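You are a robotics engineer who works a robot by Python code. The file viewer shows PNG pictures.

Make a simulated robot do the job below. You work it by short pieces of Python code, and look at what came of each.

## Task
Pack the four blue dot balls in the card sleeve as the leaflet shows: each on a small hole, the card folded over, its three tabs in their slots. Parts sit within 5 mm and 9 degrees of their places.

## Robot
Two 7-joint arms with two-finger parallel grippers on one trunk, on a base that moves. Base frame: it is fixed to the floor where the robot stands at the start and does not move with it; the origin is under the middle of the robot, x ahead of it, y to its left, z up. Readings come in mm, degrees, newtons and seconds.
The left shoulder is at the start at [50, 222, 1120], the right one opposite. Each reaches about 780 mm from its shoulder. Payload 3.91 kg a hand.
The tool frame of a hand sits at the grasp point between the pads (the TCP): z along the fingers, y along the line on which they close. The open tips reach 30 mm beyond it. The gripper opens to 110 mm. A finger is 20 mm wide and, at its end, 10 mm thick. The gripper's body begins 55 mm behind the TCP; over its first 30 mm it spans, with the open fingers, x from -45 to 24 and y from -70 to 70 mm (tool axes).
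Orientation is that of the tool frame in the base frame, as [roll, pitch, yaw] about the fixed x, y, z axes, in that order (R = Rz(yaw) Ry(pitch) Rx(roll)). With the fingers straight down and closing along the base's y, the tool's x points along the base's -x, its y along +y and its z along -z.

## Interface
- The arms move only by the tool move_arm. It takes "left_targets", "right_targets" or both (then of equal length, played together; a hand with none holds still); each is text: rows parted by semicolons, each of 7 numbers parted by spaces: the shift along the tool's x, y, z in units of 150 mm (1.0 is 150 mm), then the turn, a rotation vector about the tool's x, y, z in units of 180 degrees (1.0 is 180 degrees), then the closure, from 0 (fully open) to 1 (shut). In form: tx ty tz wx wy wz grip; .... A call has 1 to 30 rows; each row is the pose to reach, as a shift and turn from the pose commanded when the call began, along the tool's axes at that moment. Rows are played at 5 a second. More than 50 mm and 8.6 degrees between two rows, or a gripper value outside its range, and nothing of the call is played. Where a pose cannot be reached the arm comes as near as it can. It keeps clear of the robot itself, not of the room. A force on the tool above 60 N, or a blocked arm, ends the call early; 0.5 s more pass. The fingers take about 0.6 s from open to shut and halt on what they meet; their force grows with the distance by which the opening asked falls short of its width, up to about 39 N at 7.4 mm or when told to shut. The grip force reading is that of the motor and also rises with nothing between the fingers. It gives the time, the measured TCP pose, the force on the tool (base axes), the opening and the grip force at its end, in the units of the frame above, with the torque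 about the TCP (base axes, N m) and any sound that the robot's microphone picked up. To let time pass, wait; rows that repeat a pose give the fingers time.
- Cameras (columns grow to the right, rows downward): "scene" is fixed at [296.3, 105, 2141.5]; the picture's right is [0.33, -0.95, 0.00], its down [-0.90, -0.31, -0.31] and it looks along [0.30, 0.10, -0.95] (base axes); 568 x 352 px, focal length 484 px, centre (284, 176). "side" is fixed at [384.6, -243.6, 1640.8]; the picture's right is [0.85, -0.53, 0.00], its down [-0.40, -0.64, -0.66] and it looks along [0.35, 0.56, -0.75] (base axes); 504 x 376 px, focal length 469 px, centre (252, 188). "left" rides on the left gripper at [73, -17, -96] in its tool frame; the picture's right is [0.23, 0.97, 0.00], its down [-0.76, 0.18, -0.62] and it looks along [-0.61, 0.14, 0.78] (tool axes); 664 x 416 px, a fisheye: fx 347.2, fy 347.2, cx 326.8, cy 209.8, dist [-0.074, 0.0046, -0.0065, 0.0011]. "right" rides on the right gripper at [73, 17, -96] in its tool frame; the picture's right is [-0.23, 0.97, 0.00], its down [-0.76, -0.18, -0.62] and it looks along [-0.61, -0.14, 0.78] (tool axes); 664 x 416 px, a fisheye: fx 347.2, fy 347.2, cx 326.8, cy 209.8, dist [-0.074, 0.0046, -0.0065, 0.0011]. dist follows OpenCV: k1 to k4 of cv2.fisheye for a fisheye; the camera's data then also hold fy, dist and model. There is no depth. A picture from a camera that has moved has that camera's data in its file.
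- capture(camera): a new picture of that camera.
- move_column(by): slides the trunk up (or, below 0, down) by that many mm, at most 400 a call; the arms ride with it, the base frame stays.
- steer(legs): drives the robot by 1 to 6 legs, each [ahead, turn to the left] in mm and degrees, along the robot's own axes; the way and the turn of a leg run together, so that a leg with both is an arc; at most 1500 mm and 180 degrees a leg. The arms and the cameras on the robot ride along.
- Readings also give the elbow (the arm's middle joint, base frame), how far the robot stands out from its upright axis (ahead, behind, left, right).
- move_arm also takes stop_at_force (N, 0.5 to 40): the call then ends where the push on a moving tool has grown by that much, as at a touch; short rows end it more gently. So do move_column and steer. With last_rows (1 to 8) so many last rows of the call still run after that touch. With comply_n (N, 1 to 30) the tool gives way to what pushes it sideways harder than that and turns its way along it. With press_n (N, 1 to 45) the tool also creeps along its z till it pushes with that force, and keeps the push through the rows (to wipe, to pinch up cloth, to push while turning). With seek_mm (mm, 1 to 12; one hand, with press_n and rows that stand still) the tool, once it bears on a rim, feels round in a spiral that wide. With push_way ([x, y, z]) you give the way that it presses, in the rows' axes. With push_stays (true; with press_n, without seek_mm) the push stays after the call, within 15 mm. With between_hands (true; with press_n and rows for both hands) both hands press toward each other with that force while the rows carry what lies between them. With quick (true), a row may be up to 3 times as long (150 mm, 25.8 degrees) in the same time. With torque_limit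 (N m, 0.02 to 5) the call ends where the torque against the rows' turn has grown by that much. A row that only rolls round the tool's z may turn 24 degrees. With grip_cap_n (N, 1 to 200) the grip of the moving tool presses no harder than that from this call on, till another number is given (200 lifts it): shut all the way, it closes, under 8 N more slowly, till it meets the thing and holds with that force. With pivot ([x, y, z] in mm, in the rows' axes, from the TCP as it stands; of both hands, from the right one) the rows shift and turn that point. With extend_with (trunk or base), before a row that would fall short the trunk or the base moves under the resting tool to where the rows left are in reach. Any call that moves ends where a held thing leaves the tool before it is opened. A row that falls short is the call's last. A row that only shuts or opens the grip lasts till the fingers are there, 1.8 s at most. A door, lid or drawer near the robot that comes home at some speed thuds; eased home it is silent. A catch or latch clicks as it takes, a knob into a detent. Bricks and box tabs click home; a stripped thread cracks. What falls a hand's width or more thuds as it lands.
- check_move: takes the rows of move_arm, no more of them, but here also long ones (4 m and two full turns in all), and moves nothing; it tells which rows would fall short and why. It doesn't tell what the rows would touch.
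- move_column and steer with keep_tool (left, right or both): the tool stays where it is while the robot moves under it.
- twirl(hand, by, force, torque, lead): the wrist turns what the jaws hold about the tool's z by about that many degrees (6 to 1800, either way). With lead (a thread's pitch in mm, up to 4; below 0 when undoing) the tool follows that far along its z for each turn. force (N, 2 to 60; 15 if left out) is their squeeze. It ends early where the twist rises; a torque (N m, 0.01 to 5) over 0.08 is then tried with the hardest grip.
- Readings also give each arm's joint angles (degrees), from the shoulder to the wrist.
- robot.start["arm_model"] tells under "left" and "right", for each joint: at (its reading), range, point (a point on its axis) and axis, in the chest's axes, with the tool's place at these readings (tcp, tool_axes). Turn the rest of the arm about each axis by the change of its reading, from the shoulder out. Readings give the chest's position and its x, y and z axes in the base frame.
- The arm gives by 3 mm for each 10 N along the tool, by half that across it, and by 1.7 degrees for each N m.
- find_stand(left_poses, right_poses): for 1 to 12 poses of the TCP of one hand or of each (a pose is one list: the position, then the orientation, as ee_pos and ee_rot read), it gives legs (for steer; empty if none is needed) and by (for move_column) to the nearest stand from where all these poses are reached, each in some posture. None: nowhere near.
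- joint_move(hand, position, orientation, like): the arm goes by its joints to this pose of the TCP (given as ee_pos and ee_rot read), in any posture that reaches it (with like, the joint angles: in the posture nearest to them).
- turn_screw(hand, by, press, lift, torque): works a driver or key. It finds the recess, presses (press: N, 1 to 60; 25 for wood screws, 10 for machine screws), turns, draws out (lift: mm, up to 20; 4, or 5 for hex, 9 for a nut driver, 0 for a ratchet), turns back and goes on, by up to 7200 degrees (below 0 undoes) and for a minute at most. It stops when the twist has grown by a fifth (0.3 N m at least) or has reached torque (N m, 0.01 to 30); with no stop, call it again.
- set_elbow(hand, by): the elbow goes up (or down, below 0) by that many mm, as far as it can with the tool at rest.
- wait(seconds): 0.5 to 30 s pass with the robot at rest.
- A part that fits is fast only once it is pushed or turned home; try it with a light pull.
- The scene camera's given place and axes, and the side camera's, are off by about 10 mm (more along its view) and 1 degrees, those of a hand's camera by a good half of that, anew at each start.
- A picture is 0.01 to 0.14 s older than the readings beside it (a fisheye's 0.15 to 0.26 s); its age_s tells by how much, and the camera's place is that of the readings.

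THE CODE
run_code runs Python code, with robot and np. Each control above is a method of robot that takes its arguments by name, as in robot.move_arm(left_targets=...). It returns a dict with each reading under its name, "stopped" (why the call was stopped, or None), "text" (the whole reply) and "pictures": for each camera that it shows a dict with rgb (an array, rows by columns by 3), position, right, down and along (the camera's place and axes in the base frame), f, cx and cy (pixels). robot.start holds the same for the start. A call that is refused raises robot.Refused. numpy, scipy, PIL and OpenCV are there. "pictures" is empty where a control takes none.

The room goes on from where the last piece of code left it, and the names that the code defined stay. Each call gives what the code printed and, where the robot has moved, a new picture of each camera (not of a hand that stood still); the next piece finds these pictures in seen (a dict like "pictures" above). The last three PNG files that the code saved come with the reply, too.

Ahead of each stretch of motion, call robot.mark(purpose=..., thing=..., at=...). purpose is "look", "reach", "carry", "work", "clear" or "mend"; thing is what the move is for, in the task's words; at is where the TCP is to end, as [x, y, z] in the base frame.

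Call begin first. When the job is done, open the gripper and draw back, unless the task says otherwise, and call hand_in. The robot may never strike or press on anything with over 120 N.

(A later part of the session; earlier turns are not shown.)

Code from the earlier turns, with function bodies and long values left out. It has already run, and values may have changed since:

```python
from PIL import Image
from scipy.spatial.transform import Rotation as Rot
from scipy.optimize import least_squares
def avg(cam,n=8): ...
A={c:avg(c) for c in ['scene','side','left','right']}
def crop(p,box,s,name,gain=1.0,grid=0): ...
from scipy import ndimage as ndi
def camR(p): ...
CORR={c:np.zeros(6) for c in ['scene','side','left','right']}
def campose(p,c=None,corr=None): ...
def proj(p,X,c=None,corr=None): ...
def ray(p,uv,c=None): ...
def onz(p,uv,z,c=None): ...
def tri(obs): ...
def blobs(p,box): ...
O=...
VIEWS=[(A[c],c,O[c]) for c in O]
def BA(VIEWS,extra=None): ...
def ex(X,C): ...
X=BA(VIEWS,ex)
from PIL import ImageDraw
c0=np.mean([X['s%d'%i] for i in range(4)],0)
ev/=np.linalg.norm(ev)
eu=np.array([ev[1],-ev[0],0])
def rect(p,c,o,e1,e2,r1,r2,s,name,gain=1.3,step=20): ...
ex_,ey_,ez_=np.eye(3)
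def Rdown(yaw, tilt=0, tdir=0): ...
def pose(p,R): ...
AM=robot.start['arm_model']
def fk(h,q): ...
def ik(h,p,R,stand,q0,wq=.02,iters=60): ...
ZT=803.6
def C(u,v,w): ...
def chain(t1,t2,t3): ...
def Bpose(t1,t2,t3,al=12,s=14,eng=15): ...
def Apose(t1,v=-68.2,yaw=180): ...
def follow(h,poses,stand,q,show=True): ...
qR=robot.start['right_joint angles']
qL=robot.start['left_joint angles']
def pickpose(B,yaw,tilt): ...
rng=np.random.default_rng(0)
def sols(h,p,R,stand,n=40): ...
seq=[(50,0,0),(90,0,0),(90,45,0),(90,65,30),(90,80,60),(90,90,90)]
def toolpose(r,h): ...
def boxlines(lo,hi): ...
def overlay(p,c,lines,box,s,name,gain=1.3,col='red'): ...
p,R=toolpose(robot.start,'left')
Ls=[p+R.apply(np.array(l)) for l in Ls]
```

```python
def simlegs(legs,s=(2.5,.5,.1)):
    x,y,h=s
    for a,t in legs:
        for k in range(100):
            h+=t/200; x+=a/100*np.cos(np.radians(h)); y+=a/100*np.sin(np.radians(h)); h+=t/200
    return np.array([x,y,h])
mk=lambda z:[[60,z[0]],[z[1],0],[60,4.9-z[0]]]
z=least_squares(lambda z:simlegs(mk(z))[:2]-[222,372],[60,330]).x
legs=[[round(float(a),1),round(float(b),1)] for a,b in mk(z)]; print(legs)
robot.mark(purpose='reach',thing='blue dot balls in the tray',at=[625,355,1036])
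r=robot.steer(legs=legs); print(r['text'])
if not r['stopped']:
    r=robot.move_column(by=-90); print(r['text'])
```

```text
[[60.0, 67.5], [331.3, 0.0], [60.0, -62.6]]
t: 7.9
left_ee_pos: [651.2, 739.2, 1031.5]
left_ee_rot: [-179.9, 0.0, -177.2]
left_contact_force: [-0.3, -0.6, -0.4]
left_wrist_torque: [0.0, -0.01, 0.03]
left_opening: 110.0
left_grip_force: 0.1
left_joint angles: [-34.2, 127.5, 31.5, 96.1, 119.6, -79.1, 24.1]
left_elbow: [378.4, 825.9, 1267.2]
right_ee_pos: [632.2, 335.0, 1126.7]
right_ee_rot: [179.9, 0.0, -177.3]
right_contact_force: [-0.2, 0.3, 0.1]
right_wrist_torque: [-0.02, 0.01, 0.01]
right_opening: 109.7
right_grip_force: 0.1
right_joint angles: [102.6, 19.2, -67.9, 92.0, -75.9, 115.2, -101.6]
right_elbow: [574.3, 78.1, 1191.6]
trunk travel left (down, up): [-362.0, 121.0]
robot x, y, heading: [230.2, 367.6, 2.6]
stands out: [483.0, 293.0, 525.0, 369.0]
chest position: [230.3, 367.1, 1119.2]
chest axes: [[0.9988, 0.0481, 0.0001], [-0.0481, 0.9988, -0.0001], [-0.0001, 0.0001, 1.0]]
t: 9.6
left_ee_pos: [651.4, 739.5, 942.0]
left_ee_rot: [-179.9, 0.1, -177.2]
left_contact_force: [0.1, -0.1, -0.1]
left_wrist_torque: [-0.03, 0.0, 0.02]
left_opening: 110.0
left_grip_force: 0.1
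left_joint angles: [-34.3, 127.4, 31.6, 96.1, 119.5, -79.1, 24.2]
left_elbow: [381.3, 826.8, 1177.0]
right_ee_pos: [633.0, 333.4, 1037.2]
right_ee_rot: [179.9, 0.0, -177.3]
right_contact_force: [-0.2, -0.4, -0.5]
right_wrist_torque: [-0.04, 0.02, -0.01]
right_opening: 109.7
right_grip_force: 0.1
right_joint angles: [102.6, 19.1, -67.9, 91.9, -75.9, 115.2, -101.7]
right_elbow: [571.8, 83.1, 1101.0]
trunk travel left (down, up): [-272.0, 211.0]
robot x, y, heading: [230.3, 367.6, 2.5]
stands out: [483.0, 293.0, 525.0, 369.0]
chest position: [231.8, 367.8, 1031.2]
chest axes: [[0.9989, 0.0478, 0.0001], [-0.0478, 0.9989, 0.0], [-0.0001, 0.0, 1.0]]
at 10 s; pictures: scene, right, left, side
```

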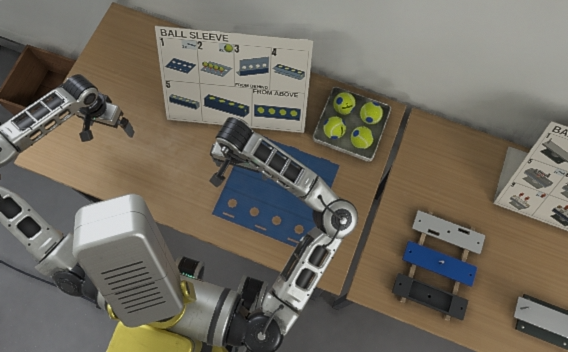

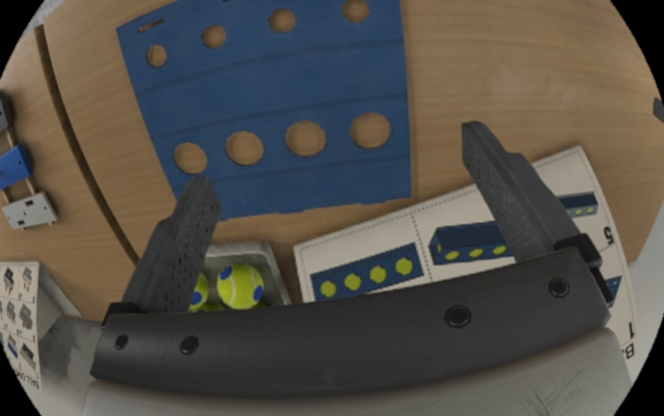

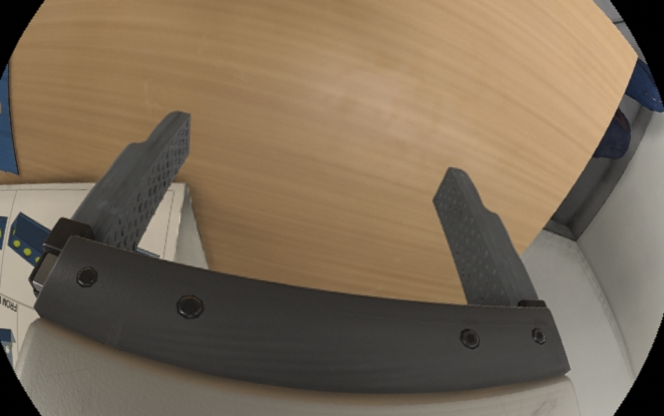

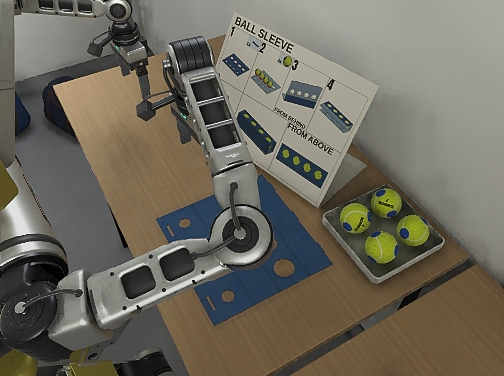

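```python
LAST=r
def holefeat(p,c,names,Xd=None):
    Xd=Xd or X; out={}
    for n in names:
        rad={'s':18,'b':28,'t':21}[n[0]]; ru=8 if n[0]=='t' else rad
        a,b,arr=rect(p,c,Xd[n],eu,ev,(-ru,ru),(-rad,rad),3,None)
        v=arr[...,0].astype(float)-arr[...,2]; lo=np.percentile(v,15); hi=np.percentile(v,88)
        w=np.clip(((v-lo)/(hi-lo)-.3)/.4,0,1); da=(w.sum(0)@a)/w.sum(); db=(w.sum(1)@b)/w.sum()
        out[n]=tuple(proj(p,Xd[n]+da*eu+db*ev,c)[0]); print(n,'%.1f %.1f'%(da,db),end='; ')
    print(); return out
def ballfit(p,c,B,rb=33,show=False):
    # edge points of the yellow disc -> cone fit
    R,t=campose(p,c); d=B-t; D=np.linalg.norm(d); d/=D; a=np.cross(d,ez_+.1*ex_); a/=np.linalg.norm(a); b=np.cross(d,a); th0=np.arcsin(rb/D)
    im=p['rgb'].astype(np.float32); y=np.minimum(im[...,1]-im[...,2],(im[...,1]-.83*im[...,0])*3.5).astype(np.float32); E=[]
    for ph in np.linspace(0,2*np.pi,90,endpoint=False):
        ths=th0*np.linspace(.75,1.25,51); ds=np.cos(ths)[:,None]*d+np.sin(ths)[:,None]*(np.cos(ph)*a+np.sin(ph)*b)
        uv=proj(p,t+ds*D,c)-.5; v=ndi.map_coordinates(y,[uv[:,1],uv[:,0]],order=1,cval=0)
        g=-np.gradient(ndi.gaussian_filter1d(v,1.5)); k=g.argmax()
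        if 3<k<47 and v[:k].max()>35 and v[k:].min()<20: E.append(ds[k])
    E=np.array(E)
    def f(x):
        n=d+x[0]*a/D+x[1]*b/D; n/=np.linalg.norm(n); return np.arccos(E@n)*D-x[2]
    s=least_squares(f,[0,0,th0*D],loss='cauchy',f_scale=.5); n=d+s.x[0]*a/D+s.x[1]*b/D; n/=np.linalg.norm(n)
    if show: print(c,'n',len(E),'r %.1f'%(np.sin(s.x[2]/D)*D),'shift',t+n*D-B)
    return tuple(proj(p,t+n*D,c)[0])
for c in ('scene','side'):
    for i in range(4): O[c]['B%d'%i]=ballfit(A[c],c,X['B%d'%i],show=True)
p=avg('right',4)
o=holefeat(p,'right',['s1','s2','s3','b0','b1','b2','b3','t2']); o['B2']=ballfit(p,'right',X['B2'],show=True)
VIEWS.append((p,'right',o)); X=BA(VIEWS,ex)
def setcard():
    global c0,eu,ev
    c0=np.mean([X['s%d'%i] for i in range(4)],0); ev=X['s0']-X['s3']+X['b0']-X['b3']; ev[2]=0; ev/=np.linalg.norm(ev); eu=np.array([ev[1],-ev[0],0])
    print('card',c0,np.degrees(np.arctan2(eu[1],eu[0])),np.linalg.norm(X['s0']-X['s3'])/3)
    for i in range(4): print('B%d'%i,X['B%d'%i])
    for c in CORR: print(c,np.round(CORR[c],2).tolist())
setcard()
# tray rim corners
for nm,us,uc in [('NL',(75,360),(793,478)),('NR',(555,928),(1195,622)),('FR',(1165,588),(1335,258)),('FL',(640,88),(935,122))]:
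    print(nm,tri([(A['side'],(315+us[0]/9,175+us[1]/9),'side'),(A['scene'],(200+uc[0]/7,70+uc[1]/7),'scene')]))
crop(p,(100,0,430,240),4.5,'a.png',1.9)
```

```text
scene n 90 r 32.5 shift [0.  0.5 0. ]
scene n 77 r 32.9 shift [-1.  -0.5 -0.5]
scene n 79 r 32.0 shift [-0.7 -0.9 -0.3]
scene n 81 r 31.2 shift [-0.2  1.1 -0.1]
side n 64 r 32.3 shift [-0.6  0.1 -0.4]
side n 90 r 32.1 shift [-0.5 -0.1 -0.4]
side n 72 r 31.9 shift [-0.5  0.3 -0.1]
side n 79 r 31.8 shift [-0.7  0.9 -0.1]
s1 2.0 5.7; s2 2.0 5.3; s3 2.1 5.1; b0 2.7 6.1; b1 2.6 5.5; b2 2.5 5.3; b3 2.7 4.4; t2 1.6 3.8; 
right n 73 r 32.2 shift [3.5 4.8 0.9]
cost 11.235648736676483 181
card [585.7 263.1 800.6] -2.1280191441280203 69.07074632874675
B0 [987.1 156.8 834.9]
B1 [981.9  69.6 836.7]
B2 [900.2 159.2 836.3]
B3 [898.4  74.3 833.1]
scene [-0.21, -0.15, -12.97, 0.18, -0.1, -0.61]
side [0.89, 4.64, -3.76, -0.21, -0.05, -0.27]
left [2.76, 2.62, 1.42, -0.27, 0.34, -0.15]
right [-2.37, -1.75, 2.69, 0.12, -0.02, 0.07]
NL (array([851.8, 208.6, 825.5]), [np.float64(0.9), np.float64(0.9)])
NR (array([848.8,  29.1, 819.4]), [np.float64(0.4), np.float64(0.4)])
FR (array([1027.9,   20.2,  826.6]), [np.float64(0.0), np.float64(0.0)])
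FL (array([1034.3,  204.4,  822.6]), [np.float64(0.2), np.float64(0.2)])
at 10 s; pictures: a.png
```

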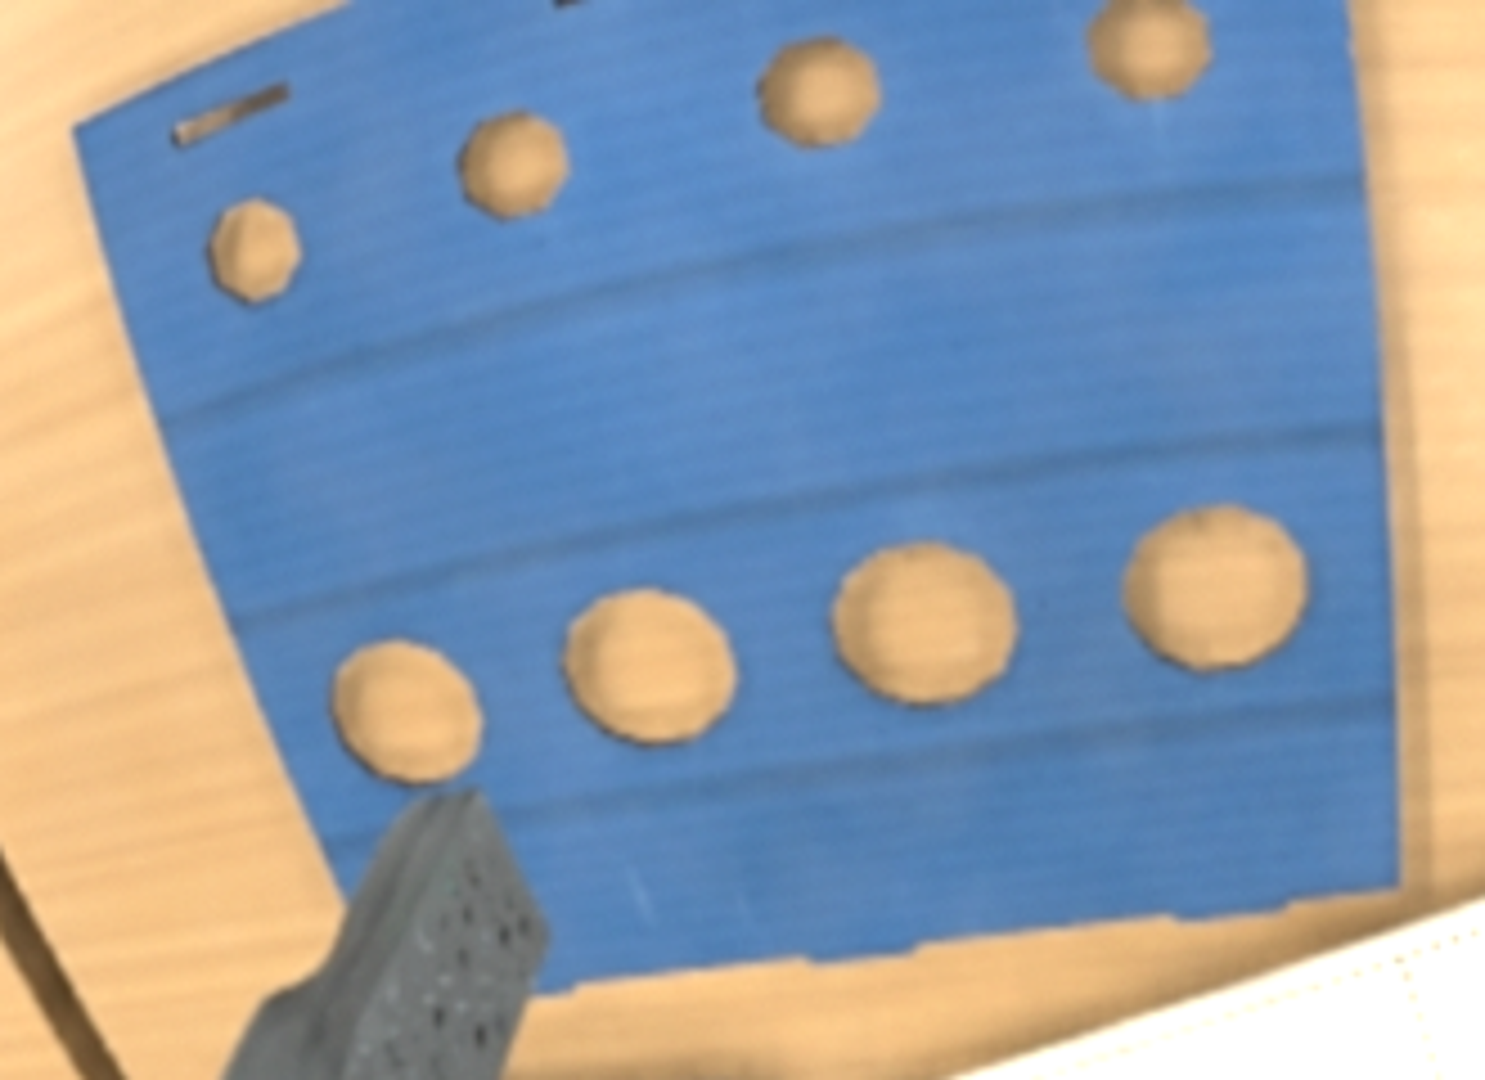

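```python
from scipy.interpolate import PchipInterpolator
CMD={h:toolpose(LAST,h) for h in ('left','right')}; GR={'left':110.,'right':110.}
def path(h,wps,v=40,w=7.5,ease=(1,1),nmin=2,start=None):
    # wps: (p,R,opening); smooth path through them
    s0=start or (CMD[h][0],CMD[h][1],GR[h]); W=[s0]+list(wps); s=[0]
    for a,b in zip(W,W[1:]): s.append(s[-1]+max(np.linalg.norm(np.array(b[0])-a[0])/v,np.degrees((b[1]*a[1].inv()).magnitude())/w,.05))
    f=PchipInterpolator(s,[np.r_[x[0],(x[1]*W[0][1].inv()).as_rotvec(),x[2]] for x in W])
    ss=np.linspace(0,s[-1],400); Y=f(ss)
    L=np.r_[0,np.cumsum(np.maximum(np.linalg.norm(np.diff(Y[:,:3],axis=0),axis=1)/v,np.degrees(np.linalg.norm(np.diff(Y[:,3:6],axis=0),axis=1))/w)+1e-6)]
    n=max(nmin,int(np.ceil(L[-1]+.8*sum(ease)))); wt=np.ones(n)
    if ease[0]: wt[0]*=.4; wt[1]*=.8
    if ease[1]: wt[-1]*=.4; wt[-2]*=.8
    Y=f(np.interp(np.cumsum(wt)/wt.sum()*L[-1],L,ss))
    return [(y[:3],Rot.from_rotvec(y[3:6])*W[0][1],y[6]) for y in Y]
def rows(h,L):
    p0,R0=CMD[h]
    return '; '.join(' '.join('%.5f'%x for x in np.r_[R0.inv().apply(np.array(p)-p0)/150,(R0.inv()*R).as_rotvec()/np.pi,np.clip(1-g/110,0,1)]) for p,R,g in L)
def brief(r,hs):
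    for h in hs:
        p,R=toolpose(r,h)
        print(h,'t',r['t'],'pos',p,'err',p-CMD[h][0],np.degrees((R*CMD[h][1].inv()).as_rotvec()),'F',r[h+'_contact_force'],'T',r[h+'_wrist_torque'],'open',r[h+'_opening'],r[h+'_grip_force'],'q',np.round(r[h+'_joint angles']),'el',np.round(r[h+'_elbow']))
    keys=set(robot.start.keys())
    for l in r['text'].split('\n'):
        if l.split(':')[0] not in keys or l.startswith('stopped'): print('   >>',l)
def go(left=None,right=None,**kw):
    global LAST
    D={h:L for h,L in (('left',left),('right',right)) if L}; n=max(map(len,D.values()))
    D={h:L+[L[-1]]*(n-len(L)) for h,L in D.items()}
    r=robot.move_arm(**{h+'_targets':rows(h,L) for h,L in D.items()},**kw); LAST=r
    for h,L in D.items(): CMD[h]=(np.array(L[-1][0],float),L[-1][1]); GR[h]=L[-1][2]
    brief(r,D)
    for h in D:
        if r['stopped'] or 'press_n' in kw or np.linalg.norm(toolpose(r,h)[0]-CMD[h][0])>6: CMD[h]=toolpose(r,h); print('   resync',h,r['stopped'])
    return r
def chk(left=None,right=None):
    print(robot.check_move(**{h+'_targets':rows(h,L) for h,L in (('left',left),('right',right)) if L})['text'])
def BA(VIEWS,extra=None):
    names=sorted({n for v in VIEWS for n in v[2] if sum(n in w[2] for w in VIEWS)>1})
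    X0=[tri([(p,o[n],c) for p,c,o in VIEWS if n in o])[0] for n in names]
    cams=list(CORR); nv=len(VIEWS)
    def res(x):
        Cc={c:x[6*i:6*i+6] for i,c in enumerate(cams)}; V=x[24:24+6*nv].reshape(-1,6); X=dict(zip(names,x[24+6*nv:].reshape(-1,3))); r=[]
        for k,(p,c,o) in enumerate(VIEWS):
            ns=[n for n in o if n in X]
            w=np.array([4 if n[0].islower() else 2 for n in ns])[:,None]*(1 if k<4 else .5)
            r+=list(((proj(p,[X[n] for n in ns],corr=Cc[c]+V[k])-np.array([o[n] for n in ns]))*w).ravel())
            r+=list(V[k]/(np.array([.5,.5,.5,.1,.1,.1])*(2 if k<4 else 1)))
        for c in cams:
            s=np.array([6,6,12,.6,.6,.6]) if c in('scene','side') else np.array([3,3,5,.35,.35,.35])
            r+=list(Cc[c]/s)
        if extra: r+=list(extra(X,Cc))
        return np.array(r)
    s=least_squares(res,np.r_[np.concatenate([CORR[c] for c in cams]),np.zeros(6*nv),np.ravel(X0)],loss='soft_l1',f_scale=2)
    for i,c in enumerate(cams): CORR[c]=s.x[6*i:6*i+6]
    print('cost',s.cost,len(s.fun))
    return dict(zip(names,s.x[24+6*nv:].reshape(-1,3)))
def ex(X,Cc):
    z=np.array([X[n][2] for n in ['s0','s1','s2','s3','t0','t1','t2','b0','b1','b2','b3']]); zb=np.array([X['B%d'%i][2] for i in range(4)])
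    return np.r_[(z-z.mean())/.3,(zb-zb.mean())/.3]
X=BA(VIEWS,ex); setcard()
pg,Rg=pickpose(X['B2'],135,25)
L=path('right',[(pg-Rg.apply([0,0,75]),Rg,84)])
chk(right=L+[(pg,Rg,84)])
robot.mark(purpose='reach',thing='first blue dot ball',at=pg.tolist())
r=go(right=L)
```

```text
cost 9.279645786690981 219
card [584.9 262.5 801.5] -2.2063442129659863 69.0253066800661
B0 [985.3 155.7 836.6]
B1 [981.1  69.  836.6]
B2 [899.1 158.3 836.6]
B3 [895.7  73.  836.6]
scene [-0.53, -0.11, -12.71, 0.14, -0.07, -0.49]
side [0.21, 3.42, -3.9, -0.26, -0.03, -0.18]
left [2.15, 2.3, 1.05, -0.2, 0.24, -0.09]
right [-2.03, -1.34, 1.98, 0.18, -0.15, 0.06]
every row is in reach
right t 11.9 pos [858.7 158.4 921.6] err [-1.1  0.1  0.7] [0.2 0.1 0. ] F [-0.4, -0.4, 1.0] T [-0.02, 0.01, -0.05] open 84.9 0.0 q [  97.   38.  -89.   74. -102.   77.  -95.] el [ 542.   -8. 1063.]
   >> right joints allow a turn about the tool's z of: [270.0, -70.0]
at 12 s; pictures: scene, right, side
```

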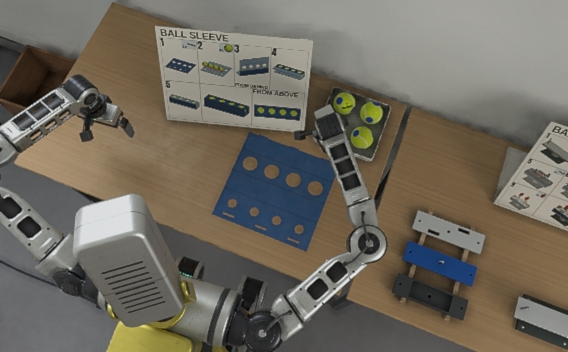

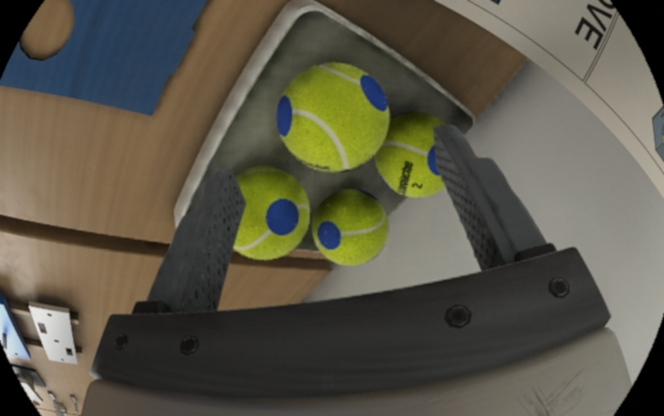

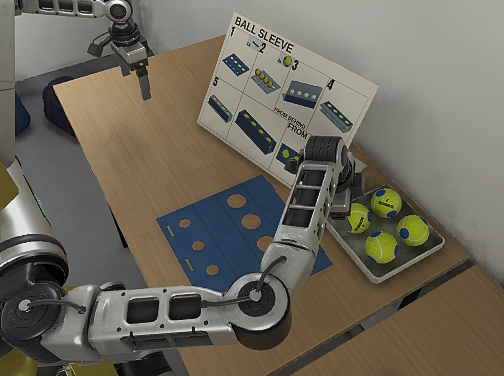

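```python
p=avg('right',3)
o={'B%d'%i:ballfit(p,'right',X['B%d'%i],show=True) for i in range(4)}
o['FR']=(153.5,115.5); print(proj(p,X['FR'],'right'))
VIEWS.append((p,'right',o)); X=BA(VIEWS,ex); setcard()
for i in range(4): ballfit(p,'right',X['B%d'%i],show=True)
def handpts(p,R,op,h='right'):
    g=lambda lo,hi,n:np.array(np.meshgrid(*[np.linspace(a,b,k) for a,b,k in zip(lo,hi,n)])).reshape(3,-1).T
    o=op/2; s=1 if h=='right' else -1
    D={'f+':np.r_[g((-10,o,5),(10,o+10,30),(5,3,7)),g((-10,o,-55),(10,o+15,5),(5,3,12))],'body':g((-24,-57,-105),(24,57,-55),(5,12,4)),'motor':g((-45,-20,-110),(-24,20,-70),(2,4,4)),'cam':g((62,0,-125),(100,s*38,-87),(4,4,4)),'wrist':g((-42,-42,-230),(42,42,-110),(4,4,6))}
    D['f-']=D['f+']*[1,-1,1]
    return {k:p+R.apply(v) for k,v in D.items()}
Tc=np.mean([X['B%d'%i] for i in range(4)],0)
for n,tilt,others in (('B2',25,'013'),('B3',25,'01'),('B0',36,'1'),('B1',36,'')):
  for yaw in (135,150):
    pg,Rg=pickpose(X[n],yaw,tilt); pg=pg-Rg.apply([0,0,2]); H=handpts(pg,Rg,78); Q=np.concatenate(list(H.values()))
    low=Q[Q[:,2]<829]-Tc
    print(n,yaw,'zmin %.0f'%Q[:,2].min(),'tray uv',abs(low@eu).max().round(),abs(low@ev).max().round(),[round(np.linalg.norm(Q-X['B'+k],axis=1).min()-33) for k in others])
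```

```text
right n 39 r 31.8 shift [ 1.  -3.9  3.1]
right n 76 r 31.8 shift [ 0.9 -1.8  3. ]
right n 55 r 31.9 shift [ 2.5 -2.3  2.9]
right n 62 r 32.4 shift [ 1.5 -1.7  2.8]
[[147.1 109.4]]
cost 12.599617287939742 235
card [583.8 259.1 802.9] -2.292771333067999 69.17844482215766
B0 [984.5 150.4 838.1]
B1 [980.3  64.2 838.1]
B2 [898.7 154.3 838.1]
B3 [894.5  68.4 838.1]
scene [0.03, -0.04, -17.99, 0.08, 0.03, -0.4]
side [0.65, 3.64, -9.76, -0.33, 0.02, -0.1]
left [0.44, 1.89, -1.51, -0.2, 0.13, -0.05]
right [-5.53, -1.09, -0.59, 0.11, -0.19, 0.11]
right n 51 r 32.3 shift [-0.1 -0.5  0.1]
right n 87 r 32.2 shift [-0.  -0.2  0.1]
right n 58 r 32.3 shift [0.1 0.1 0.1]
right n 64 r 32.8 shift [-0.2 -0.1 -0.1]
B2 135 zmin 811 tray uv 82.0 22.0 [22, 79, 17]
B2 150 zmin 815 tray uv 72.0 14.0 [32, 69, 6]
B3 135 zmin 811 tray uv 83.0 85.0 [39, 22]
B3 150 zmin 815 tray uv 73.0 91.0 [39, 32]
B0 135 zmin 806 tray uv 34.0 22.0 [18]
B0 150 zmin 811 tray uv 42.0 13.0 [7]
B1 135 zmin 805 tray uv 33.0 86.0 []
B1 150 zmin 811 tray uv 41.0 91.0 []
at 12 s; pictures: none, as the robot has not moved
```

```python
print(X['FR'],X['FL'],X['NR'],X['NL'])
def pickpose(B,yaw,tilt,d=20):
    R=Rdown(yaw,tilt,0); return B-R.apply([0,0,d]),R
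pg,Rg=pickpose(X['B2'],140,21)
L=path('right',[(pg-Rg.apply([0,0,35]),Rg,80),(pg,Rg,80)],v=22)
r=go(right=L+[(pg,Rg,0)],grip_cap_n=15)
p=avg('right',2)
def ball3(p,c,B,rb=32.3):
    for it in range(2):
        R,t=campose(p,c); d=B-t; D=np.linalg.norm(d); d/=D; a=np.cross(d,ez_+.1*ex_); a/=np.linalg.norm(a); b=np.cross(d,a); th0=np.arcsin(rb/D)
        im=p['rgb'].astype(np.float32); y=np.minimum(im[...,1]-im[...,2],(im[...,1]-.83*im[...,0])*3.5); E=[]
        for ph in np.linspace(0,2*np.pi,120,endpoint=False):
            ths=th0*np.linspace(.8,1.2,81); ds=np.cos(ths)[:,None]*d+np.sin(ths)[:,None]*(np.cos(ph)*a+np.sin(ph)*b)
            uv=proj(p,t+ds*D,c)-.5; v=ndi.map_coordinates(y,[uv[:,1],uv[:,0]],order=1,cval=0)
            g=-np.gradient(ndi.gaussian_filter1d(v,1.5)); k=g.argmax()
            if 3<k<77 and v[:k].max()>35 and v[k:].min()<20: E.append(ds[k])
        E=np.array(E)
        f=lambda x:np.linalg.norm(np.cross(E,x-t),axis=1)-rb
        B=least_squares(f,B,loss='cauchy',f_scale=.3).x
    return B
Bh=ball3(p,'right',X['B2']); pp,RR=toolpose(r,'right'); print(Bh,RR.inv().apply(Bh-pp))
```

```text
[804.8 104.8 801.7] [813.8 395.7 805.6] [526.1 114.1 802.7] [537.8 408.2 801.8]
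right t 14.4 pos [890.1 152.5 856.7] err [-1.4 -1.8 -0.1] [-0.2  0.1  0. ] F [-0.2, -1.0, 0.5] T [0.01, 0.06, 0.0] open 64.8 14.2 q [  91.   30.  -91.   58. -100.   72. -108.] el [ 566.   29. 1033.]
   >> right joints allow a turn about the tool's z of: [280.0, -60.0]
[892.9 155.5 839.4] [ 4.7  0.  17.2]
at 14 s; pictures: scene, right, side
```

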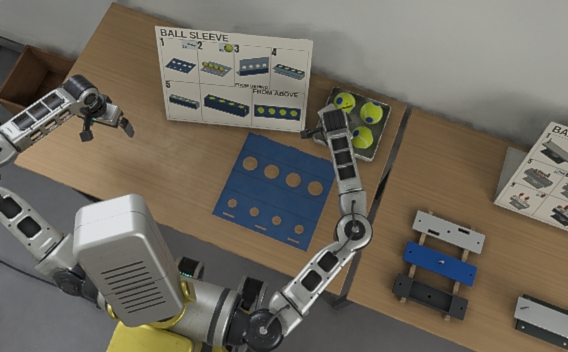

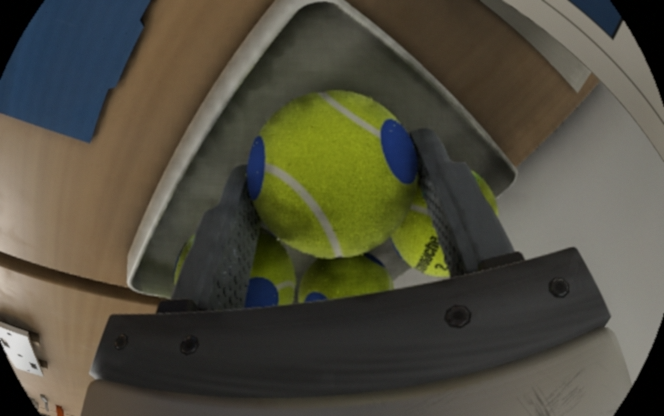

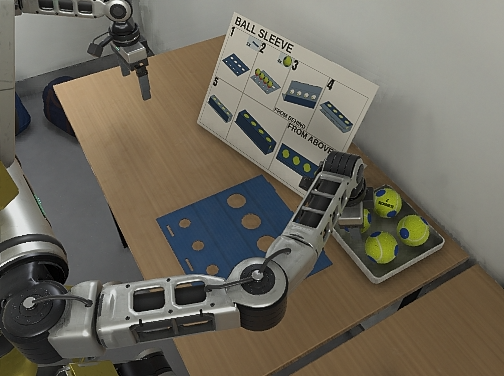

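```python
ZC=c0[2]; off=np.array([3.5,0,19.])
def carry(hole,off,yaw=115,hov=22):
    p0,R0=CMD['right']; Rp=Rdown(yaw); pe=np.array([hole[0],hole[1],ZC+31])-Rp.apply(off)
    Rm=lambda f:Rot.from_rotvec((Rp*R0.inv()).as_rotvec()*f)*R0
    d=pe-p0; d[2]=0; d/=np.linalg.norm(d)
    return pe,Rp,path('right',[(p0+[-6,0,42],R0,0),(p0+d*60+[0,0,88],Rm(.15),0),(pe-d*55+[0,0,88],Rm(.85),0),(pe+[0,0,hov+22],Rp,0),(pe+[0,0,hov],Rp,0)],v=38)
pe,Rp,L=carry(X['s0'],off)
robot.mark(purpose='carry',thing='first blue dot ball to its small hole',at=pe.tolist())
r=go(right=L)
p=avg('right',3)
pp,RR=toolpose(r,'right'); Bh=ball3(p,'right',pp+RR.apply(off),32.8); print(Bh,RR.inv().apply(Bh-pp))
def circ(c,r): return [c+r*(np.cos(a)*eu+np.sin(a)*ev) for a in np.linspace(0,2*np.pi,25)]
def cardlines(): return [circ(X['s%d'%i],12.5) for i in range(4)]+[circ(X['b%d'%i],21.5) for i in range(4)]+[(X[a],X[b]) for a,b in (('NL','NR'),('NR','FR'),('FR','FL'),('FL','NL'))]
overlay(p,'right',cardlines(),(0,0,664,416),2,'a.png',1.5)
```

```text
right t 17.6 pos [588.3 359.6 875.7] err [-1.1 -0.   0.8] [-0.  -0.1  0. ] F [-0.7, 0.8, -0.7] T [0.0, 0.0, -0.03] open 64.8 13.8 q [ 97.  21. -90. 110. -83.  90. -23.] el [ 577.   75. 1063.]
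   >> right joints allow a turn about the tool's z of: [240.0, -140.0]
[585.3 362.2 856.9] [ 3.7 -1.6 18.8]
at 18 s; pictures: scene, right, side, a.png
```

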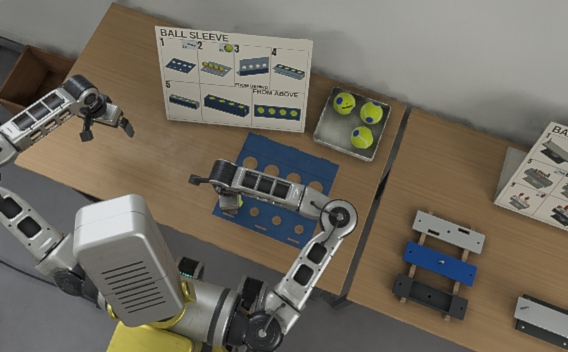

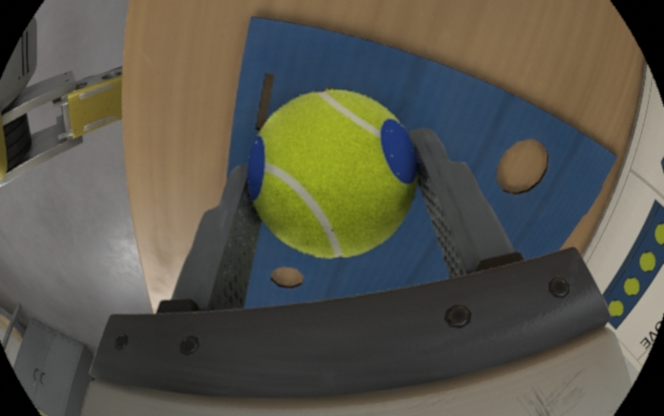

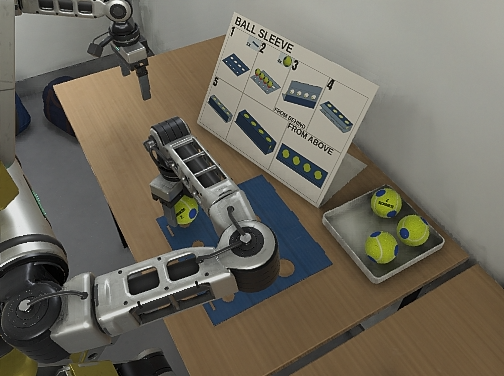

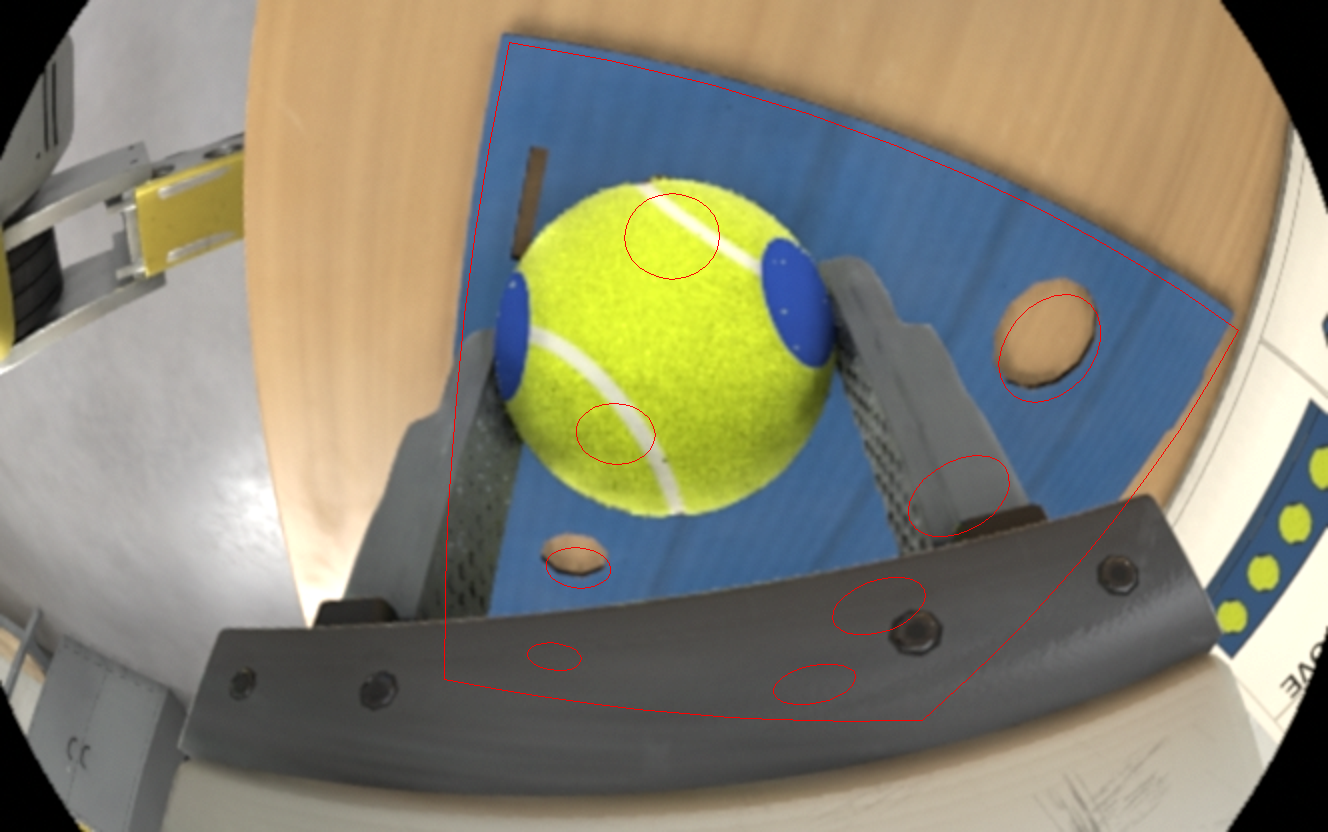

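```python
o=holefeat(p,'right',['s2','b0'],{k:X[k]+[0,6,0] for k in X}); o['NL']=(251.3,16.6); o['FL']=(616.3,155.5)
VIEWS.append((p,'right',o))
PH=p; bh_uv=ballfit(p,'right',Bh,show=True); TH=(pp,RR)
ODO=np.zeros(6)
def BA(VIEWS,extra=None,so=(5,5,1,.05,.05,.5)):
    global ODO,VV
    names=sorted({n for v in VIEWS for n in v[2] if sum(n in w[2] for w in VIEWS)>1})
    X0=[tri([(p,o[n],c) for p,c,o in VIEWS if n in o])[0] for n in names]
    cams=list(CORR); nv=len(VIEWS); B=np.array([230,368,800.])
    def res(x,show=False):
        Cc={c:x[6*i:6*i+6] for i,c in enumerate(cams)}; od=x[24:30]; V=x[30:30+6*nv].reshape(-1,6); X=dict(zip(names,x[30+6*nv:].reshape(-1,3))); r=list(od/np.array(so))
        for k,(p,c,o) in enumerate(VIEWS):
            ns=[n for n in o if n in X]; Y=np.array([X[n] for n in ns])
            if k in (2,3): Y=B+Rot.from_rotvec(np.radians(od[3:])).apply(Y-B)+od[:3]
            w=np.array([4 if n[0].islower() else 2 for n in ns])[:,None]*(1 if k<4 else .6)
            e=proj(p,Y,corr=Cc[c]+V[k])-np.array([o[n] for n in ns])
            if show: print(k,c,np.round(V[k],2).tolist(),'res',abs(e).max().round(2),ns[abs(e).max(1).argmax()])
            r+=list((e*w).ravel())
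            r+=list(V[k]/(np.array([.5,.5,.5,.1,.1,.1])*(.01 if k<2 else 1)))
        for c in cams:
            s=np.array([6,6,12,.6,.6,.6]) if c in('scene','side') else np.array([3,3,5,.35,.35,.35])
            r+=list(Cc[c]/s)
        if extra: r+=list(extra(X,Cc))
        return np.array(r)
    s=least_squares(res,np.r_[np.concatenate([CORR[c] for c in cams]),np.zeros(6*nv+6),np.ravel(X0)])
    for i,c in enumerate(cams): CORR[c]=s.x[6*i:6*i+6]
    ODO=s.x[24:30]; print('cost',s.cost,len(s.fun),'odo',np.round(ODO,2).tolist()); res(s.x,True)
    return dict(zip(names,s.x[30+6*nv:].reshape(-1,3)))
def ex2(X,Cc):
    old=CORR['right']; CORR['right']=Cc['right']; t,d=ray(PH,bh_uv,'right'); CORR['right']=old
    return np.r_[ex(X,Cc),TH[1].inv().apply(t+d*135-TH[0])[1]/.5]
X=BA(VIEWS,ex2,so=(.01,)*3+(.001,)*3); setcard()
X=BA(VIEWS,ex2); setcard()
Bh=ball3(p,'right',pp+RR.apply(off),32.8); print(Bh,RR.inv().apply(Bh-pp))
overlay(p,'right',cardlines(),(0,0,664,416),2,'a.png',1.5)
crop(p,(480,110,640,270),7,'b.png',1.6)
print(X['s0'],X['FL'],X['FR'])
```

```text
s2 -2.4 1.5; b0 -5.3 -1.3; 
right n 77 r 32.8 shift [ 0.1 -0.   0. ]
cost 25.276013892289686 256 odo [0.0, 0.0, 0.0, 0.0, -0.0, 0.0]
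0 scene [-0.0, 0.0, -0.0, 0.0, -0.0, -0.0] res 0.4 B3
1 side [-0.0, 0.0, -0.0, -0.0, 0.0, -0.0] res 0.47 NR
2 left [0.07, 0.05, -0.02, -0.02, 0.02, -0.01] res 0.4 NL
3 right [-0.32, -0.3, -0.07, 0.1, -0.11, -0.09] res 0.47 FL
4 right [0.24, -0.17, 0.59, -0.02, 0.08, 0.05] res 0.63 t2
5 right [-0.03, -0.43, -0.22, 0.07, -0.01, -0.0] res 0.58 FR
6 right [0.23, 0.85, -0.37, -0.14, 0.04, 0.06] res 0.5 FL
card [583.7 261.5 801.6] -2.310639596707641 69.53101980941224
B0 [986.  151.9 838.6]
B1 [981.6  65.2 838.6]
B2 [899.6 155.9 838.6]
B3 [895.2  69.5 838.6]
scene [-0.55, 0.65, -24.13, 0.16, -0.03, -0.43]
side [-0.86, 2.7, -12.85, -0.34, 0.06, -0.15]
left [2.64, 1.73, -2.39, -0.27, 0.25, -0.08]
right [-4.11, -0.52, -2.53, 0.14, -0.13, 0.17]
cost 22.18340589889869 256 odo [3.19, 2.42, -0.13, 0.01, -0.0, 0.02]
0 scene [-0.0, 0.0, -0.0, 0.0, 0.0, -0.0] res 0.4 B3
1 side [-0.0, 0.0, -0.0, -0.0, 0.0, -0.0] res 0.48 NR
2 left [0.1, 0.07, -0.0, -0.03, 0.02, -0.0] res 0.4 NL
3 right [-0.15, -0.03, -0.01, 0.03, -0.07, -0.05] res 0.47 FL
4 right [0.08, -0.26, 0.37, 0.02, 0.04, 0.03] res 0.59 t2
5 right [-0.13, -0.28, -0.09, 0.05, -0.02, -0.01] res 0.49 B0
6 right [0.19, 0.53, -0.31, -0.09, 0.04, 0.05] res 0.53 FL
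card [583.6 260.5 799.2] -2.351016045974789 69.87956650613602
B0 [988.3 150.4 836.4]
B1 [983.8  63.1 836.4]
B2 [901.3 154.5 836.3]
B3 [896.7  67.4 836.3]
scene [-0.57, 1.35, -29.45, 0.16, 0.02, -0.42]
side [-1.16, 3.88, -17.06, -0.35, 0.13, -0.15]
left [3.7, 2.66, -0.44, -0.33, 0.31, -0.04]
right [-4.06, -0.86, -1.55, 0.13, -0.18, 0.21]
[586.8 363.  857.8] [ 3.7  0.  17.9]
[587.9 365.3 799.2] [817.6 400.2 799.2] [806.1 104.2 799.2]
at 18 s; pictures: a.png, b.png
```

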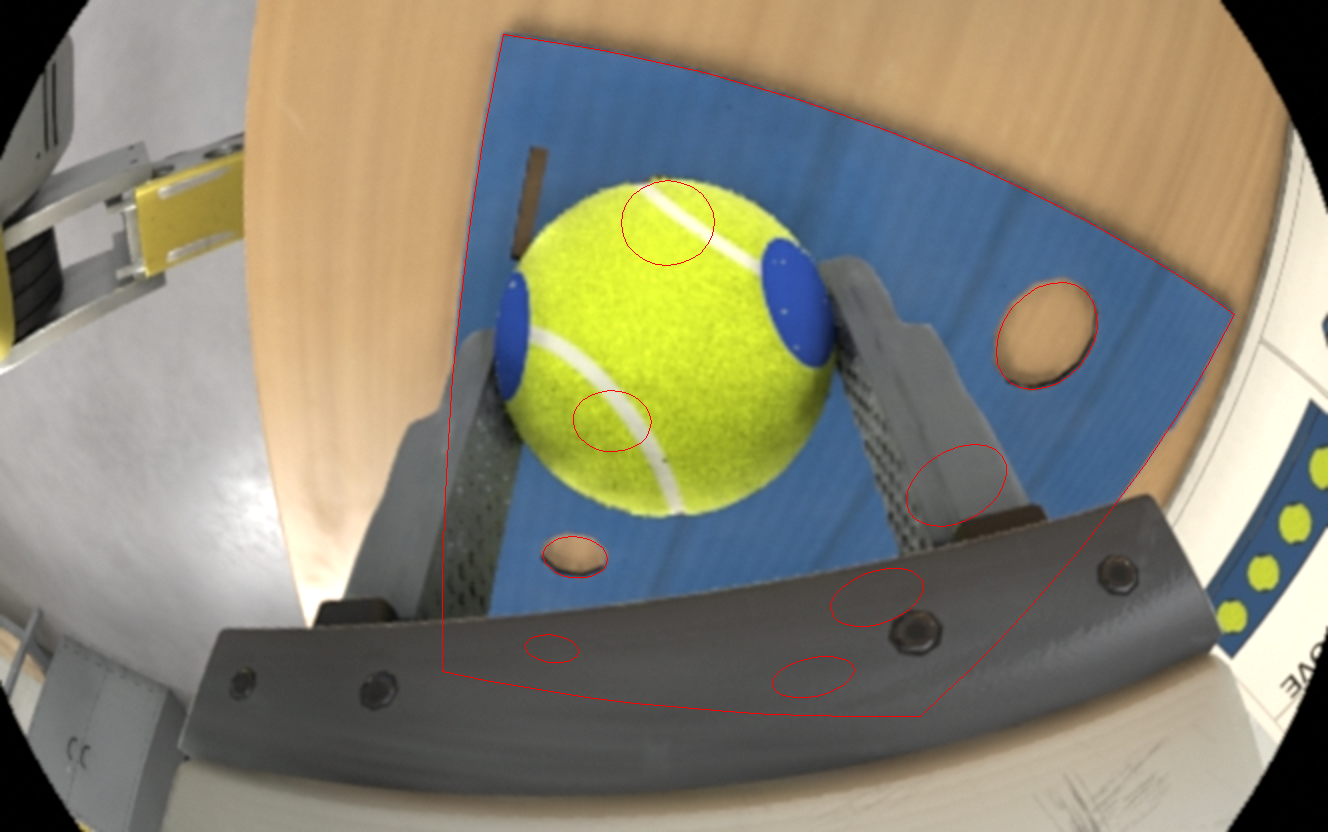

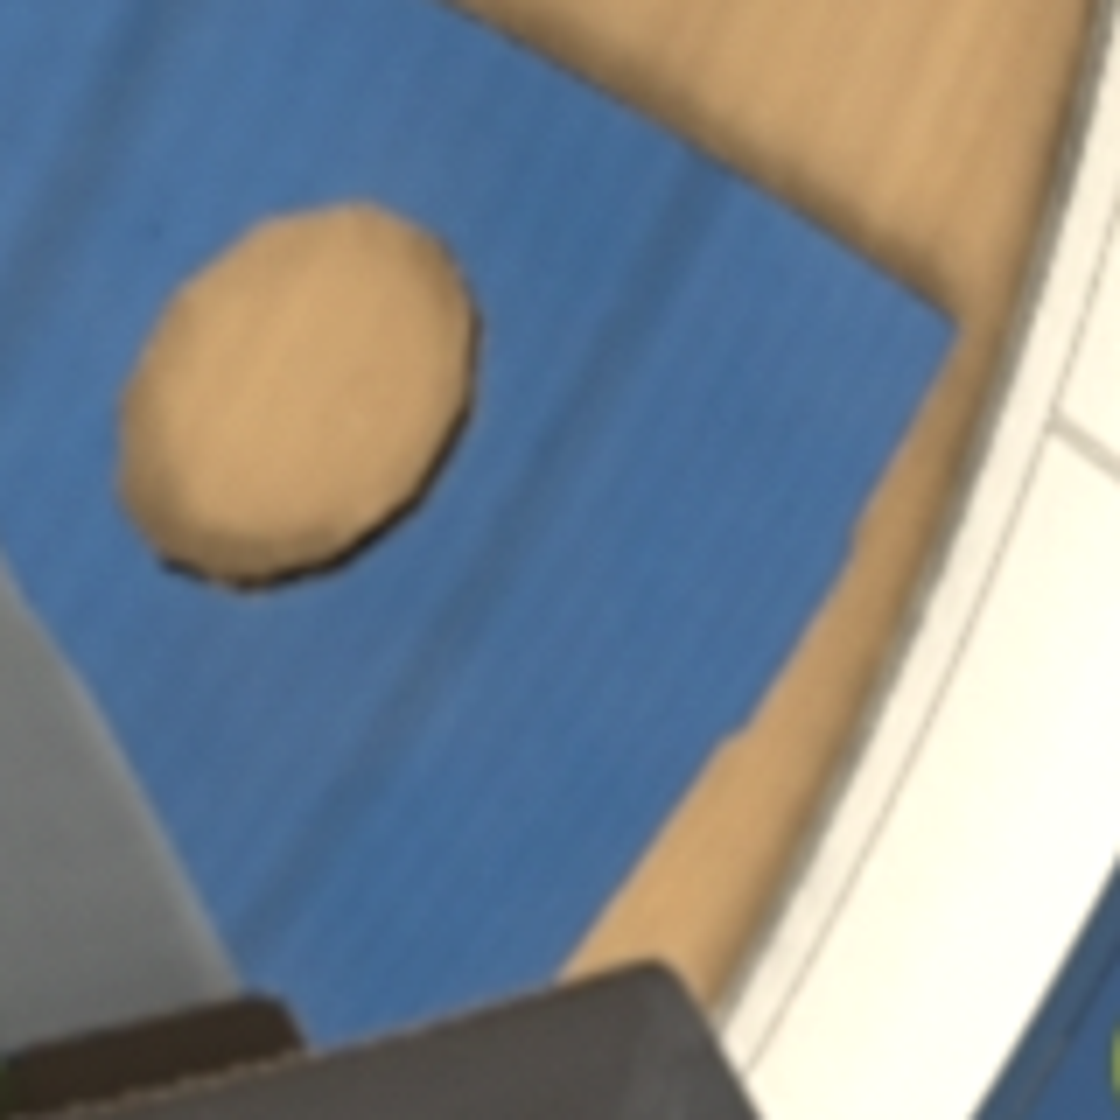

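```python
p0,R0=CMD['right']; d=np.array([1.1,2.5,0])
L=[(p0+d*min(1,z/15)+[0,0,-z],R0,0) for z in (5,10,15,19,22,24,25.5,27,28.5,30,31.5)]
r=go(right=L,stop_at_force=2.5)
p=avg('right',3); pp,RR=toolpose(r,'right'); Bh=ball3(p,'right',pp+RR.apply(off),32.8); print(Bh,RR.inv().apply(Bh-pp))
overlay(p,'right',cardlines(),(0,0,664,416),2,'a.png',1.5)
```

```text
right t 19.3 pos [590.1 362.5 853.5] err [-0.4  0.4 10.1] [-0.  -0.1  0.2] F [0.1, -1.0, 0.3] T [-0.02, 0.02, 0.0] open 64.8 14.2 q [ 95.  21. -92. 110. -86.  88. -23.] el [ 578.   75. 1053.]
   >> right joints allow a turn about the tool's z of: [230.0, -140.0]
   >> stopped in row 6 (right hand): the force on the tool changed by as much as was asked; the commanded pose now lies on the row's line, as far along as the tool got
   resync right stopped in row 6 (right hand): the force on the tool changed by as much as was asked; the commanded pose now lies on the row's line, as far along as the tool got
[587.4 363.8 836.5] [ 2.4 -1.9 17. ]
at 19 s; pictures: scene, right, side, a.png
```

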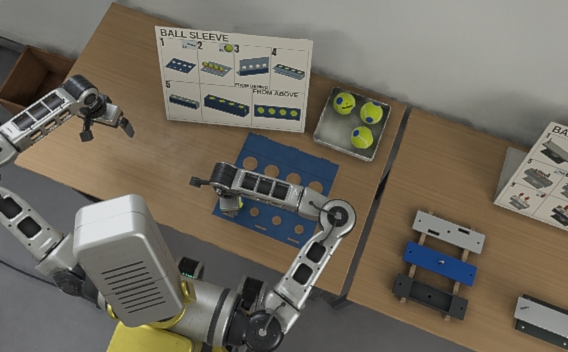

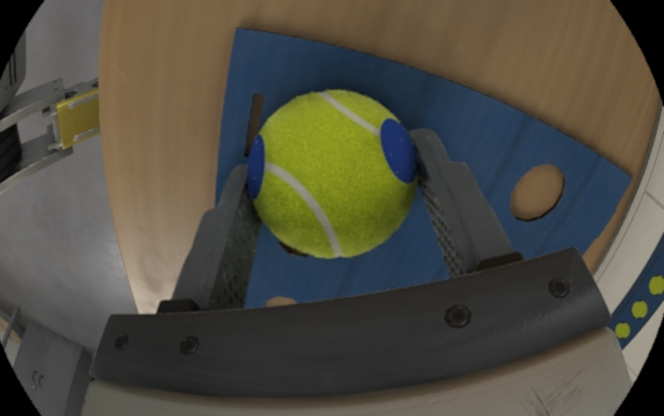

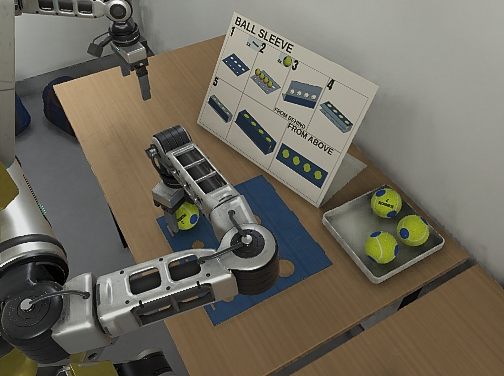

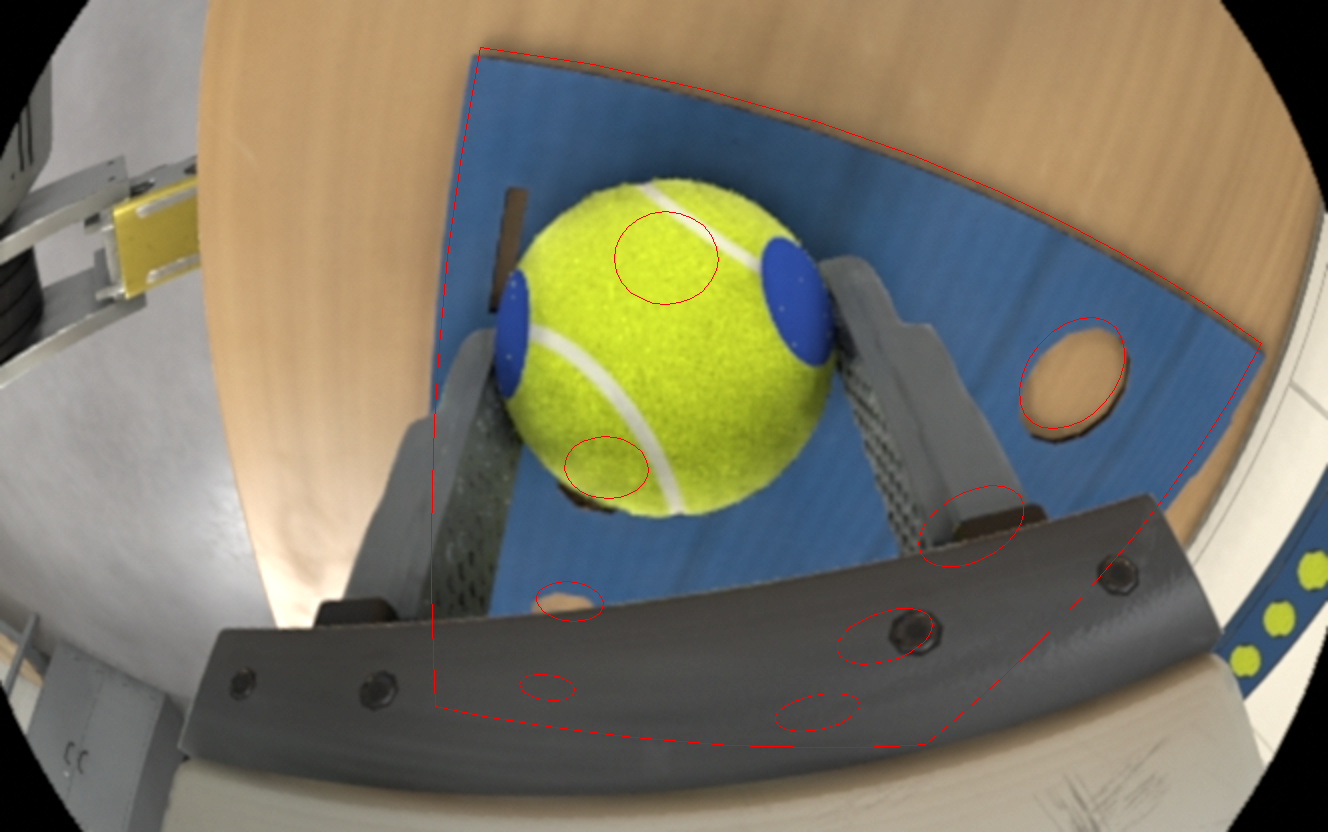

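```python
for i in range(3):
    rr=robot.capture(camera='right'); q=rr['pictures']['right']
    if i==0: print(rr['text'])
    print(q['position'],q['age_s'],RR.inv().apply(q['position']-pp),np.round(RR.inv().apply(q['along']),4).tolist())
print(p['position'],r['pictures']['right']['position'],r['pictures']['right']['age_s'])
print(PH['position'],TH[0],TH[1].inv().apply(PH['position']-TH[0]))
rect(p,'right',np.array([582,260,806.]),eu,ev,(-80,260),(-60,165),4,'a.png')
rect(PH,'right',np.array([582,260,806.]),eu,ev,(-80,260),(-60,165),4,'b.png')
ps=avg('side',3); overlay(ps,'side',cardlines()+[pp+RR.apply(np.array(l)) for l in boxlines((-10,32.4,-55),(10,42.4,30))],(140,160,345,335),6,'c.png',1.5)
```

```text
taken
[574.1 433.9 949.9] 0.234 [ 71.2  16.1 -96.5] [-0.6085, -0.1413, 0.781]
[574.1 433.9 949.9] 0.234 [ 71.2  16.1 -96.5] [-0.6085, -0.1413, 0.781]
[574.1 433.9 949.9] 0.234 [ 71.2  16.1 -96.5] [-0.6085, -0.1413, 0.781]
Traceback (most recent call last):
  File "code18", line 6, in <module>
    print(p['position'],r['pictures']['right']['position'],r['pictures']['right']['age_s'])
                        ~~~~~~~~~~~~~^^^^^^^^^
KeyError: 'right'
at 19 s; pictures: none, as the robot has not moved
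```

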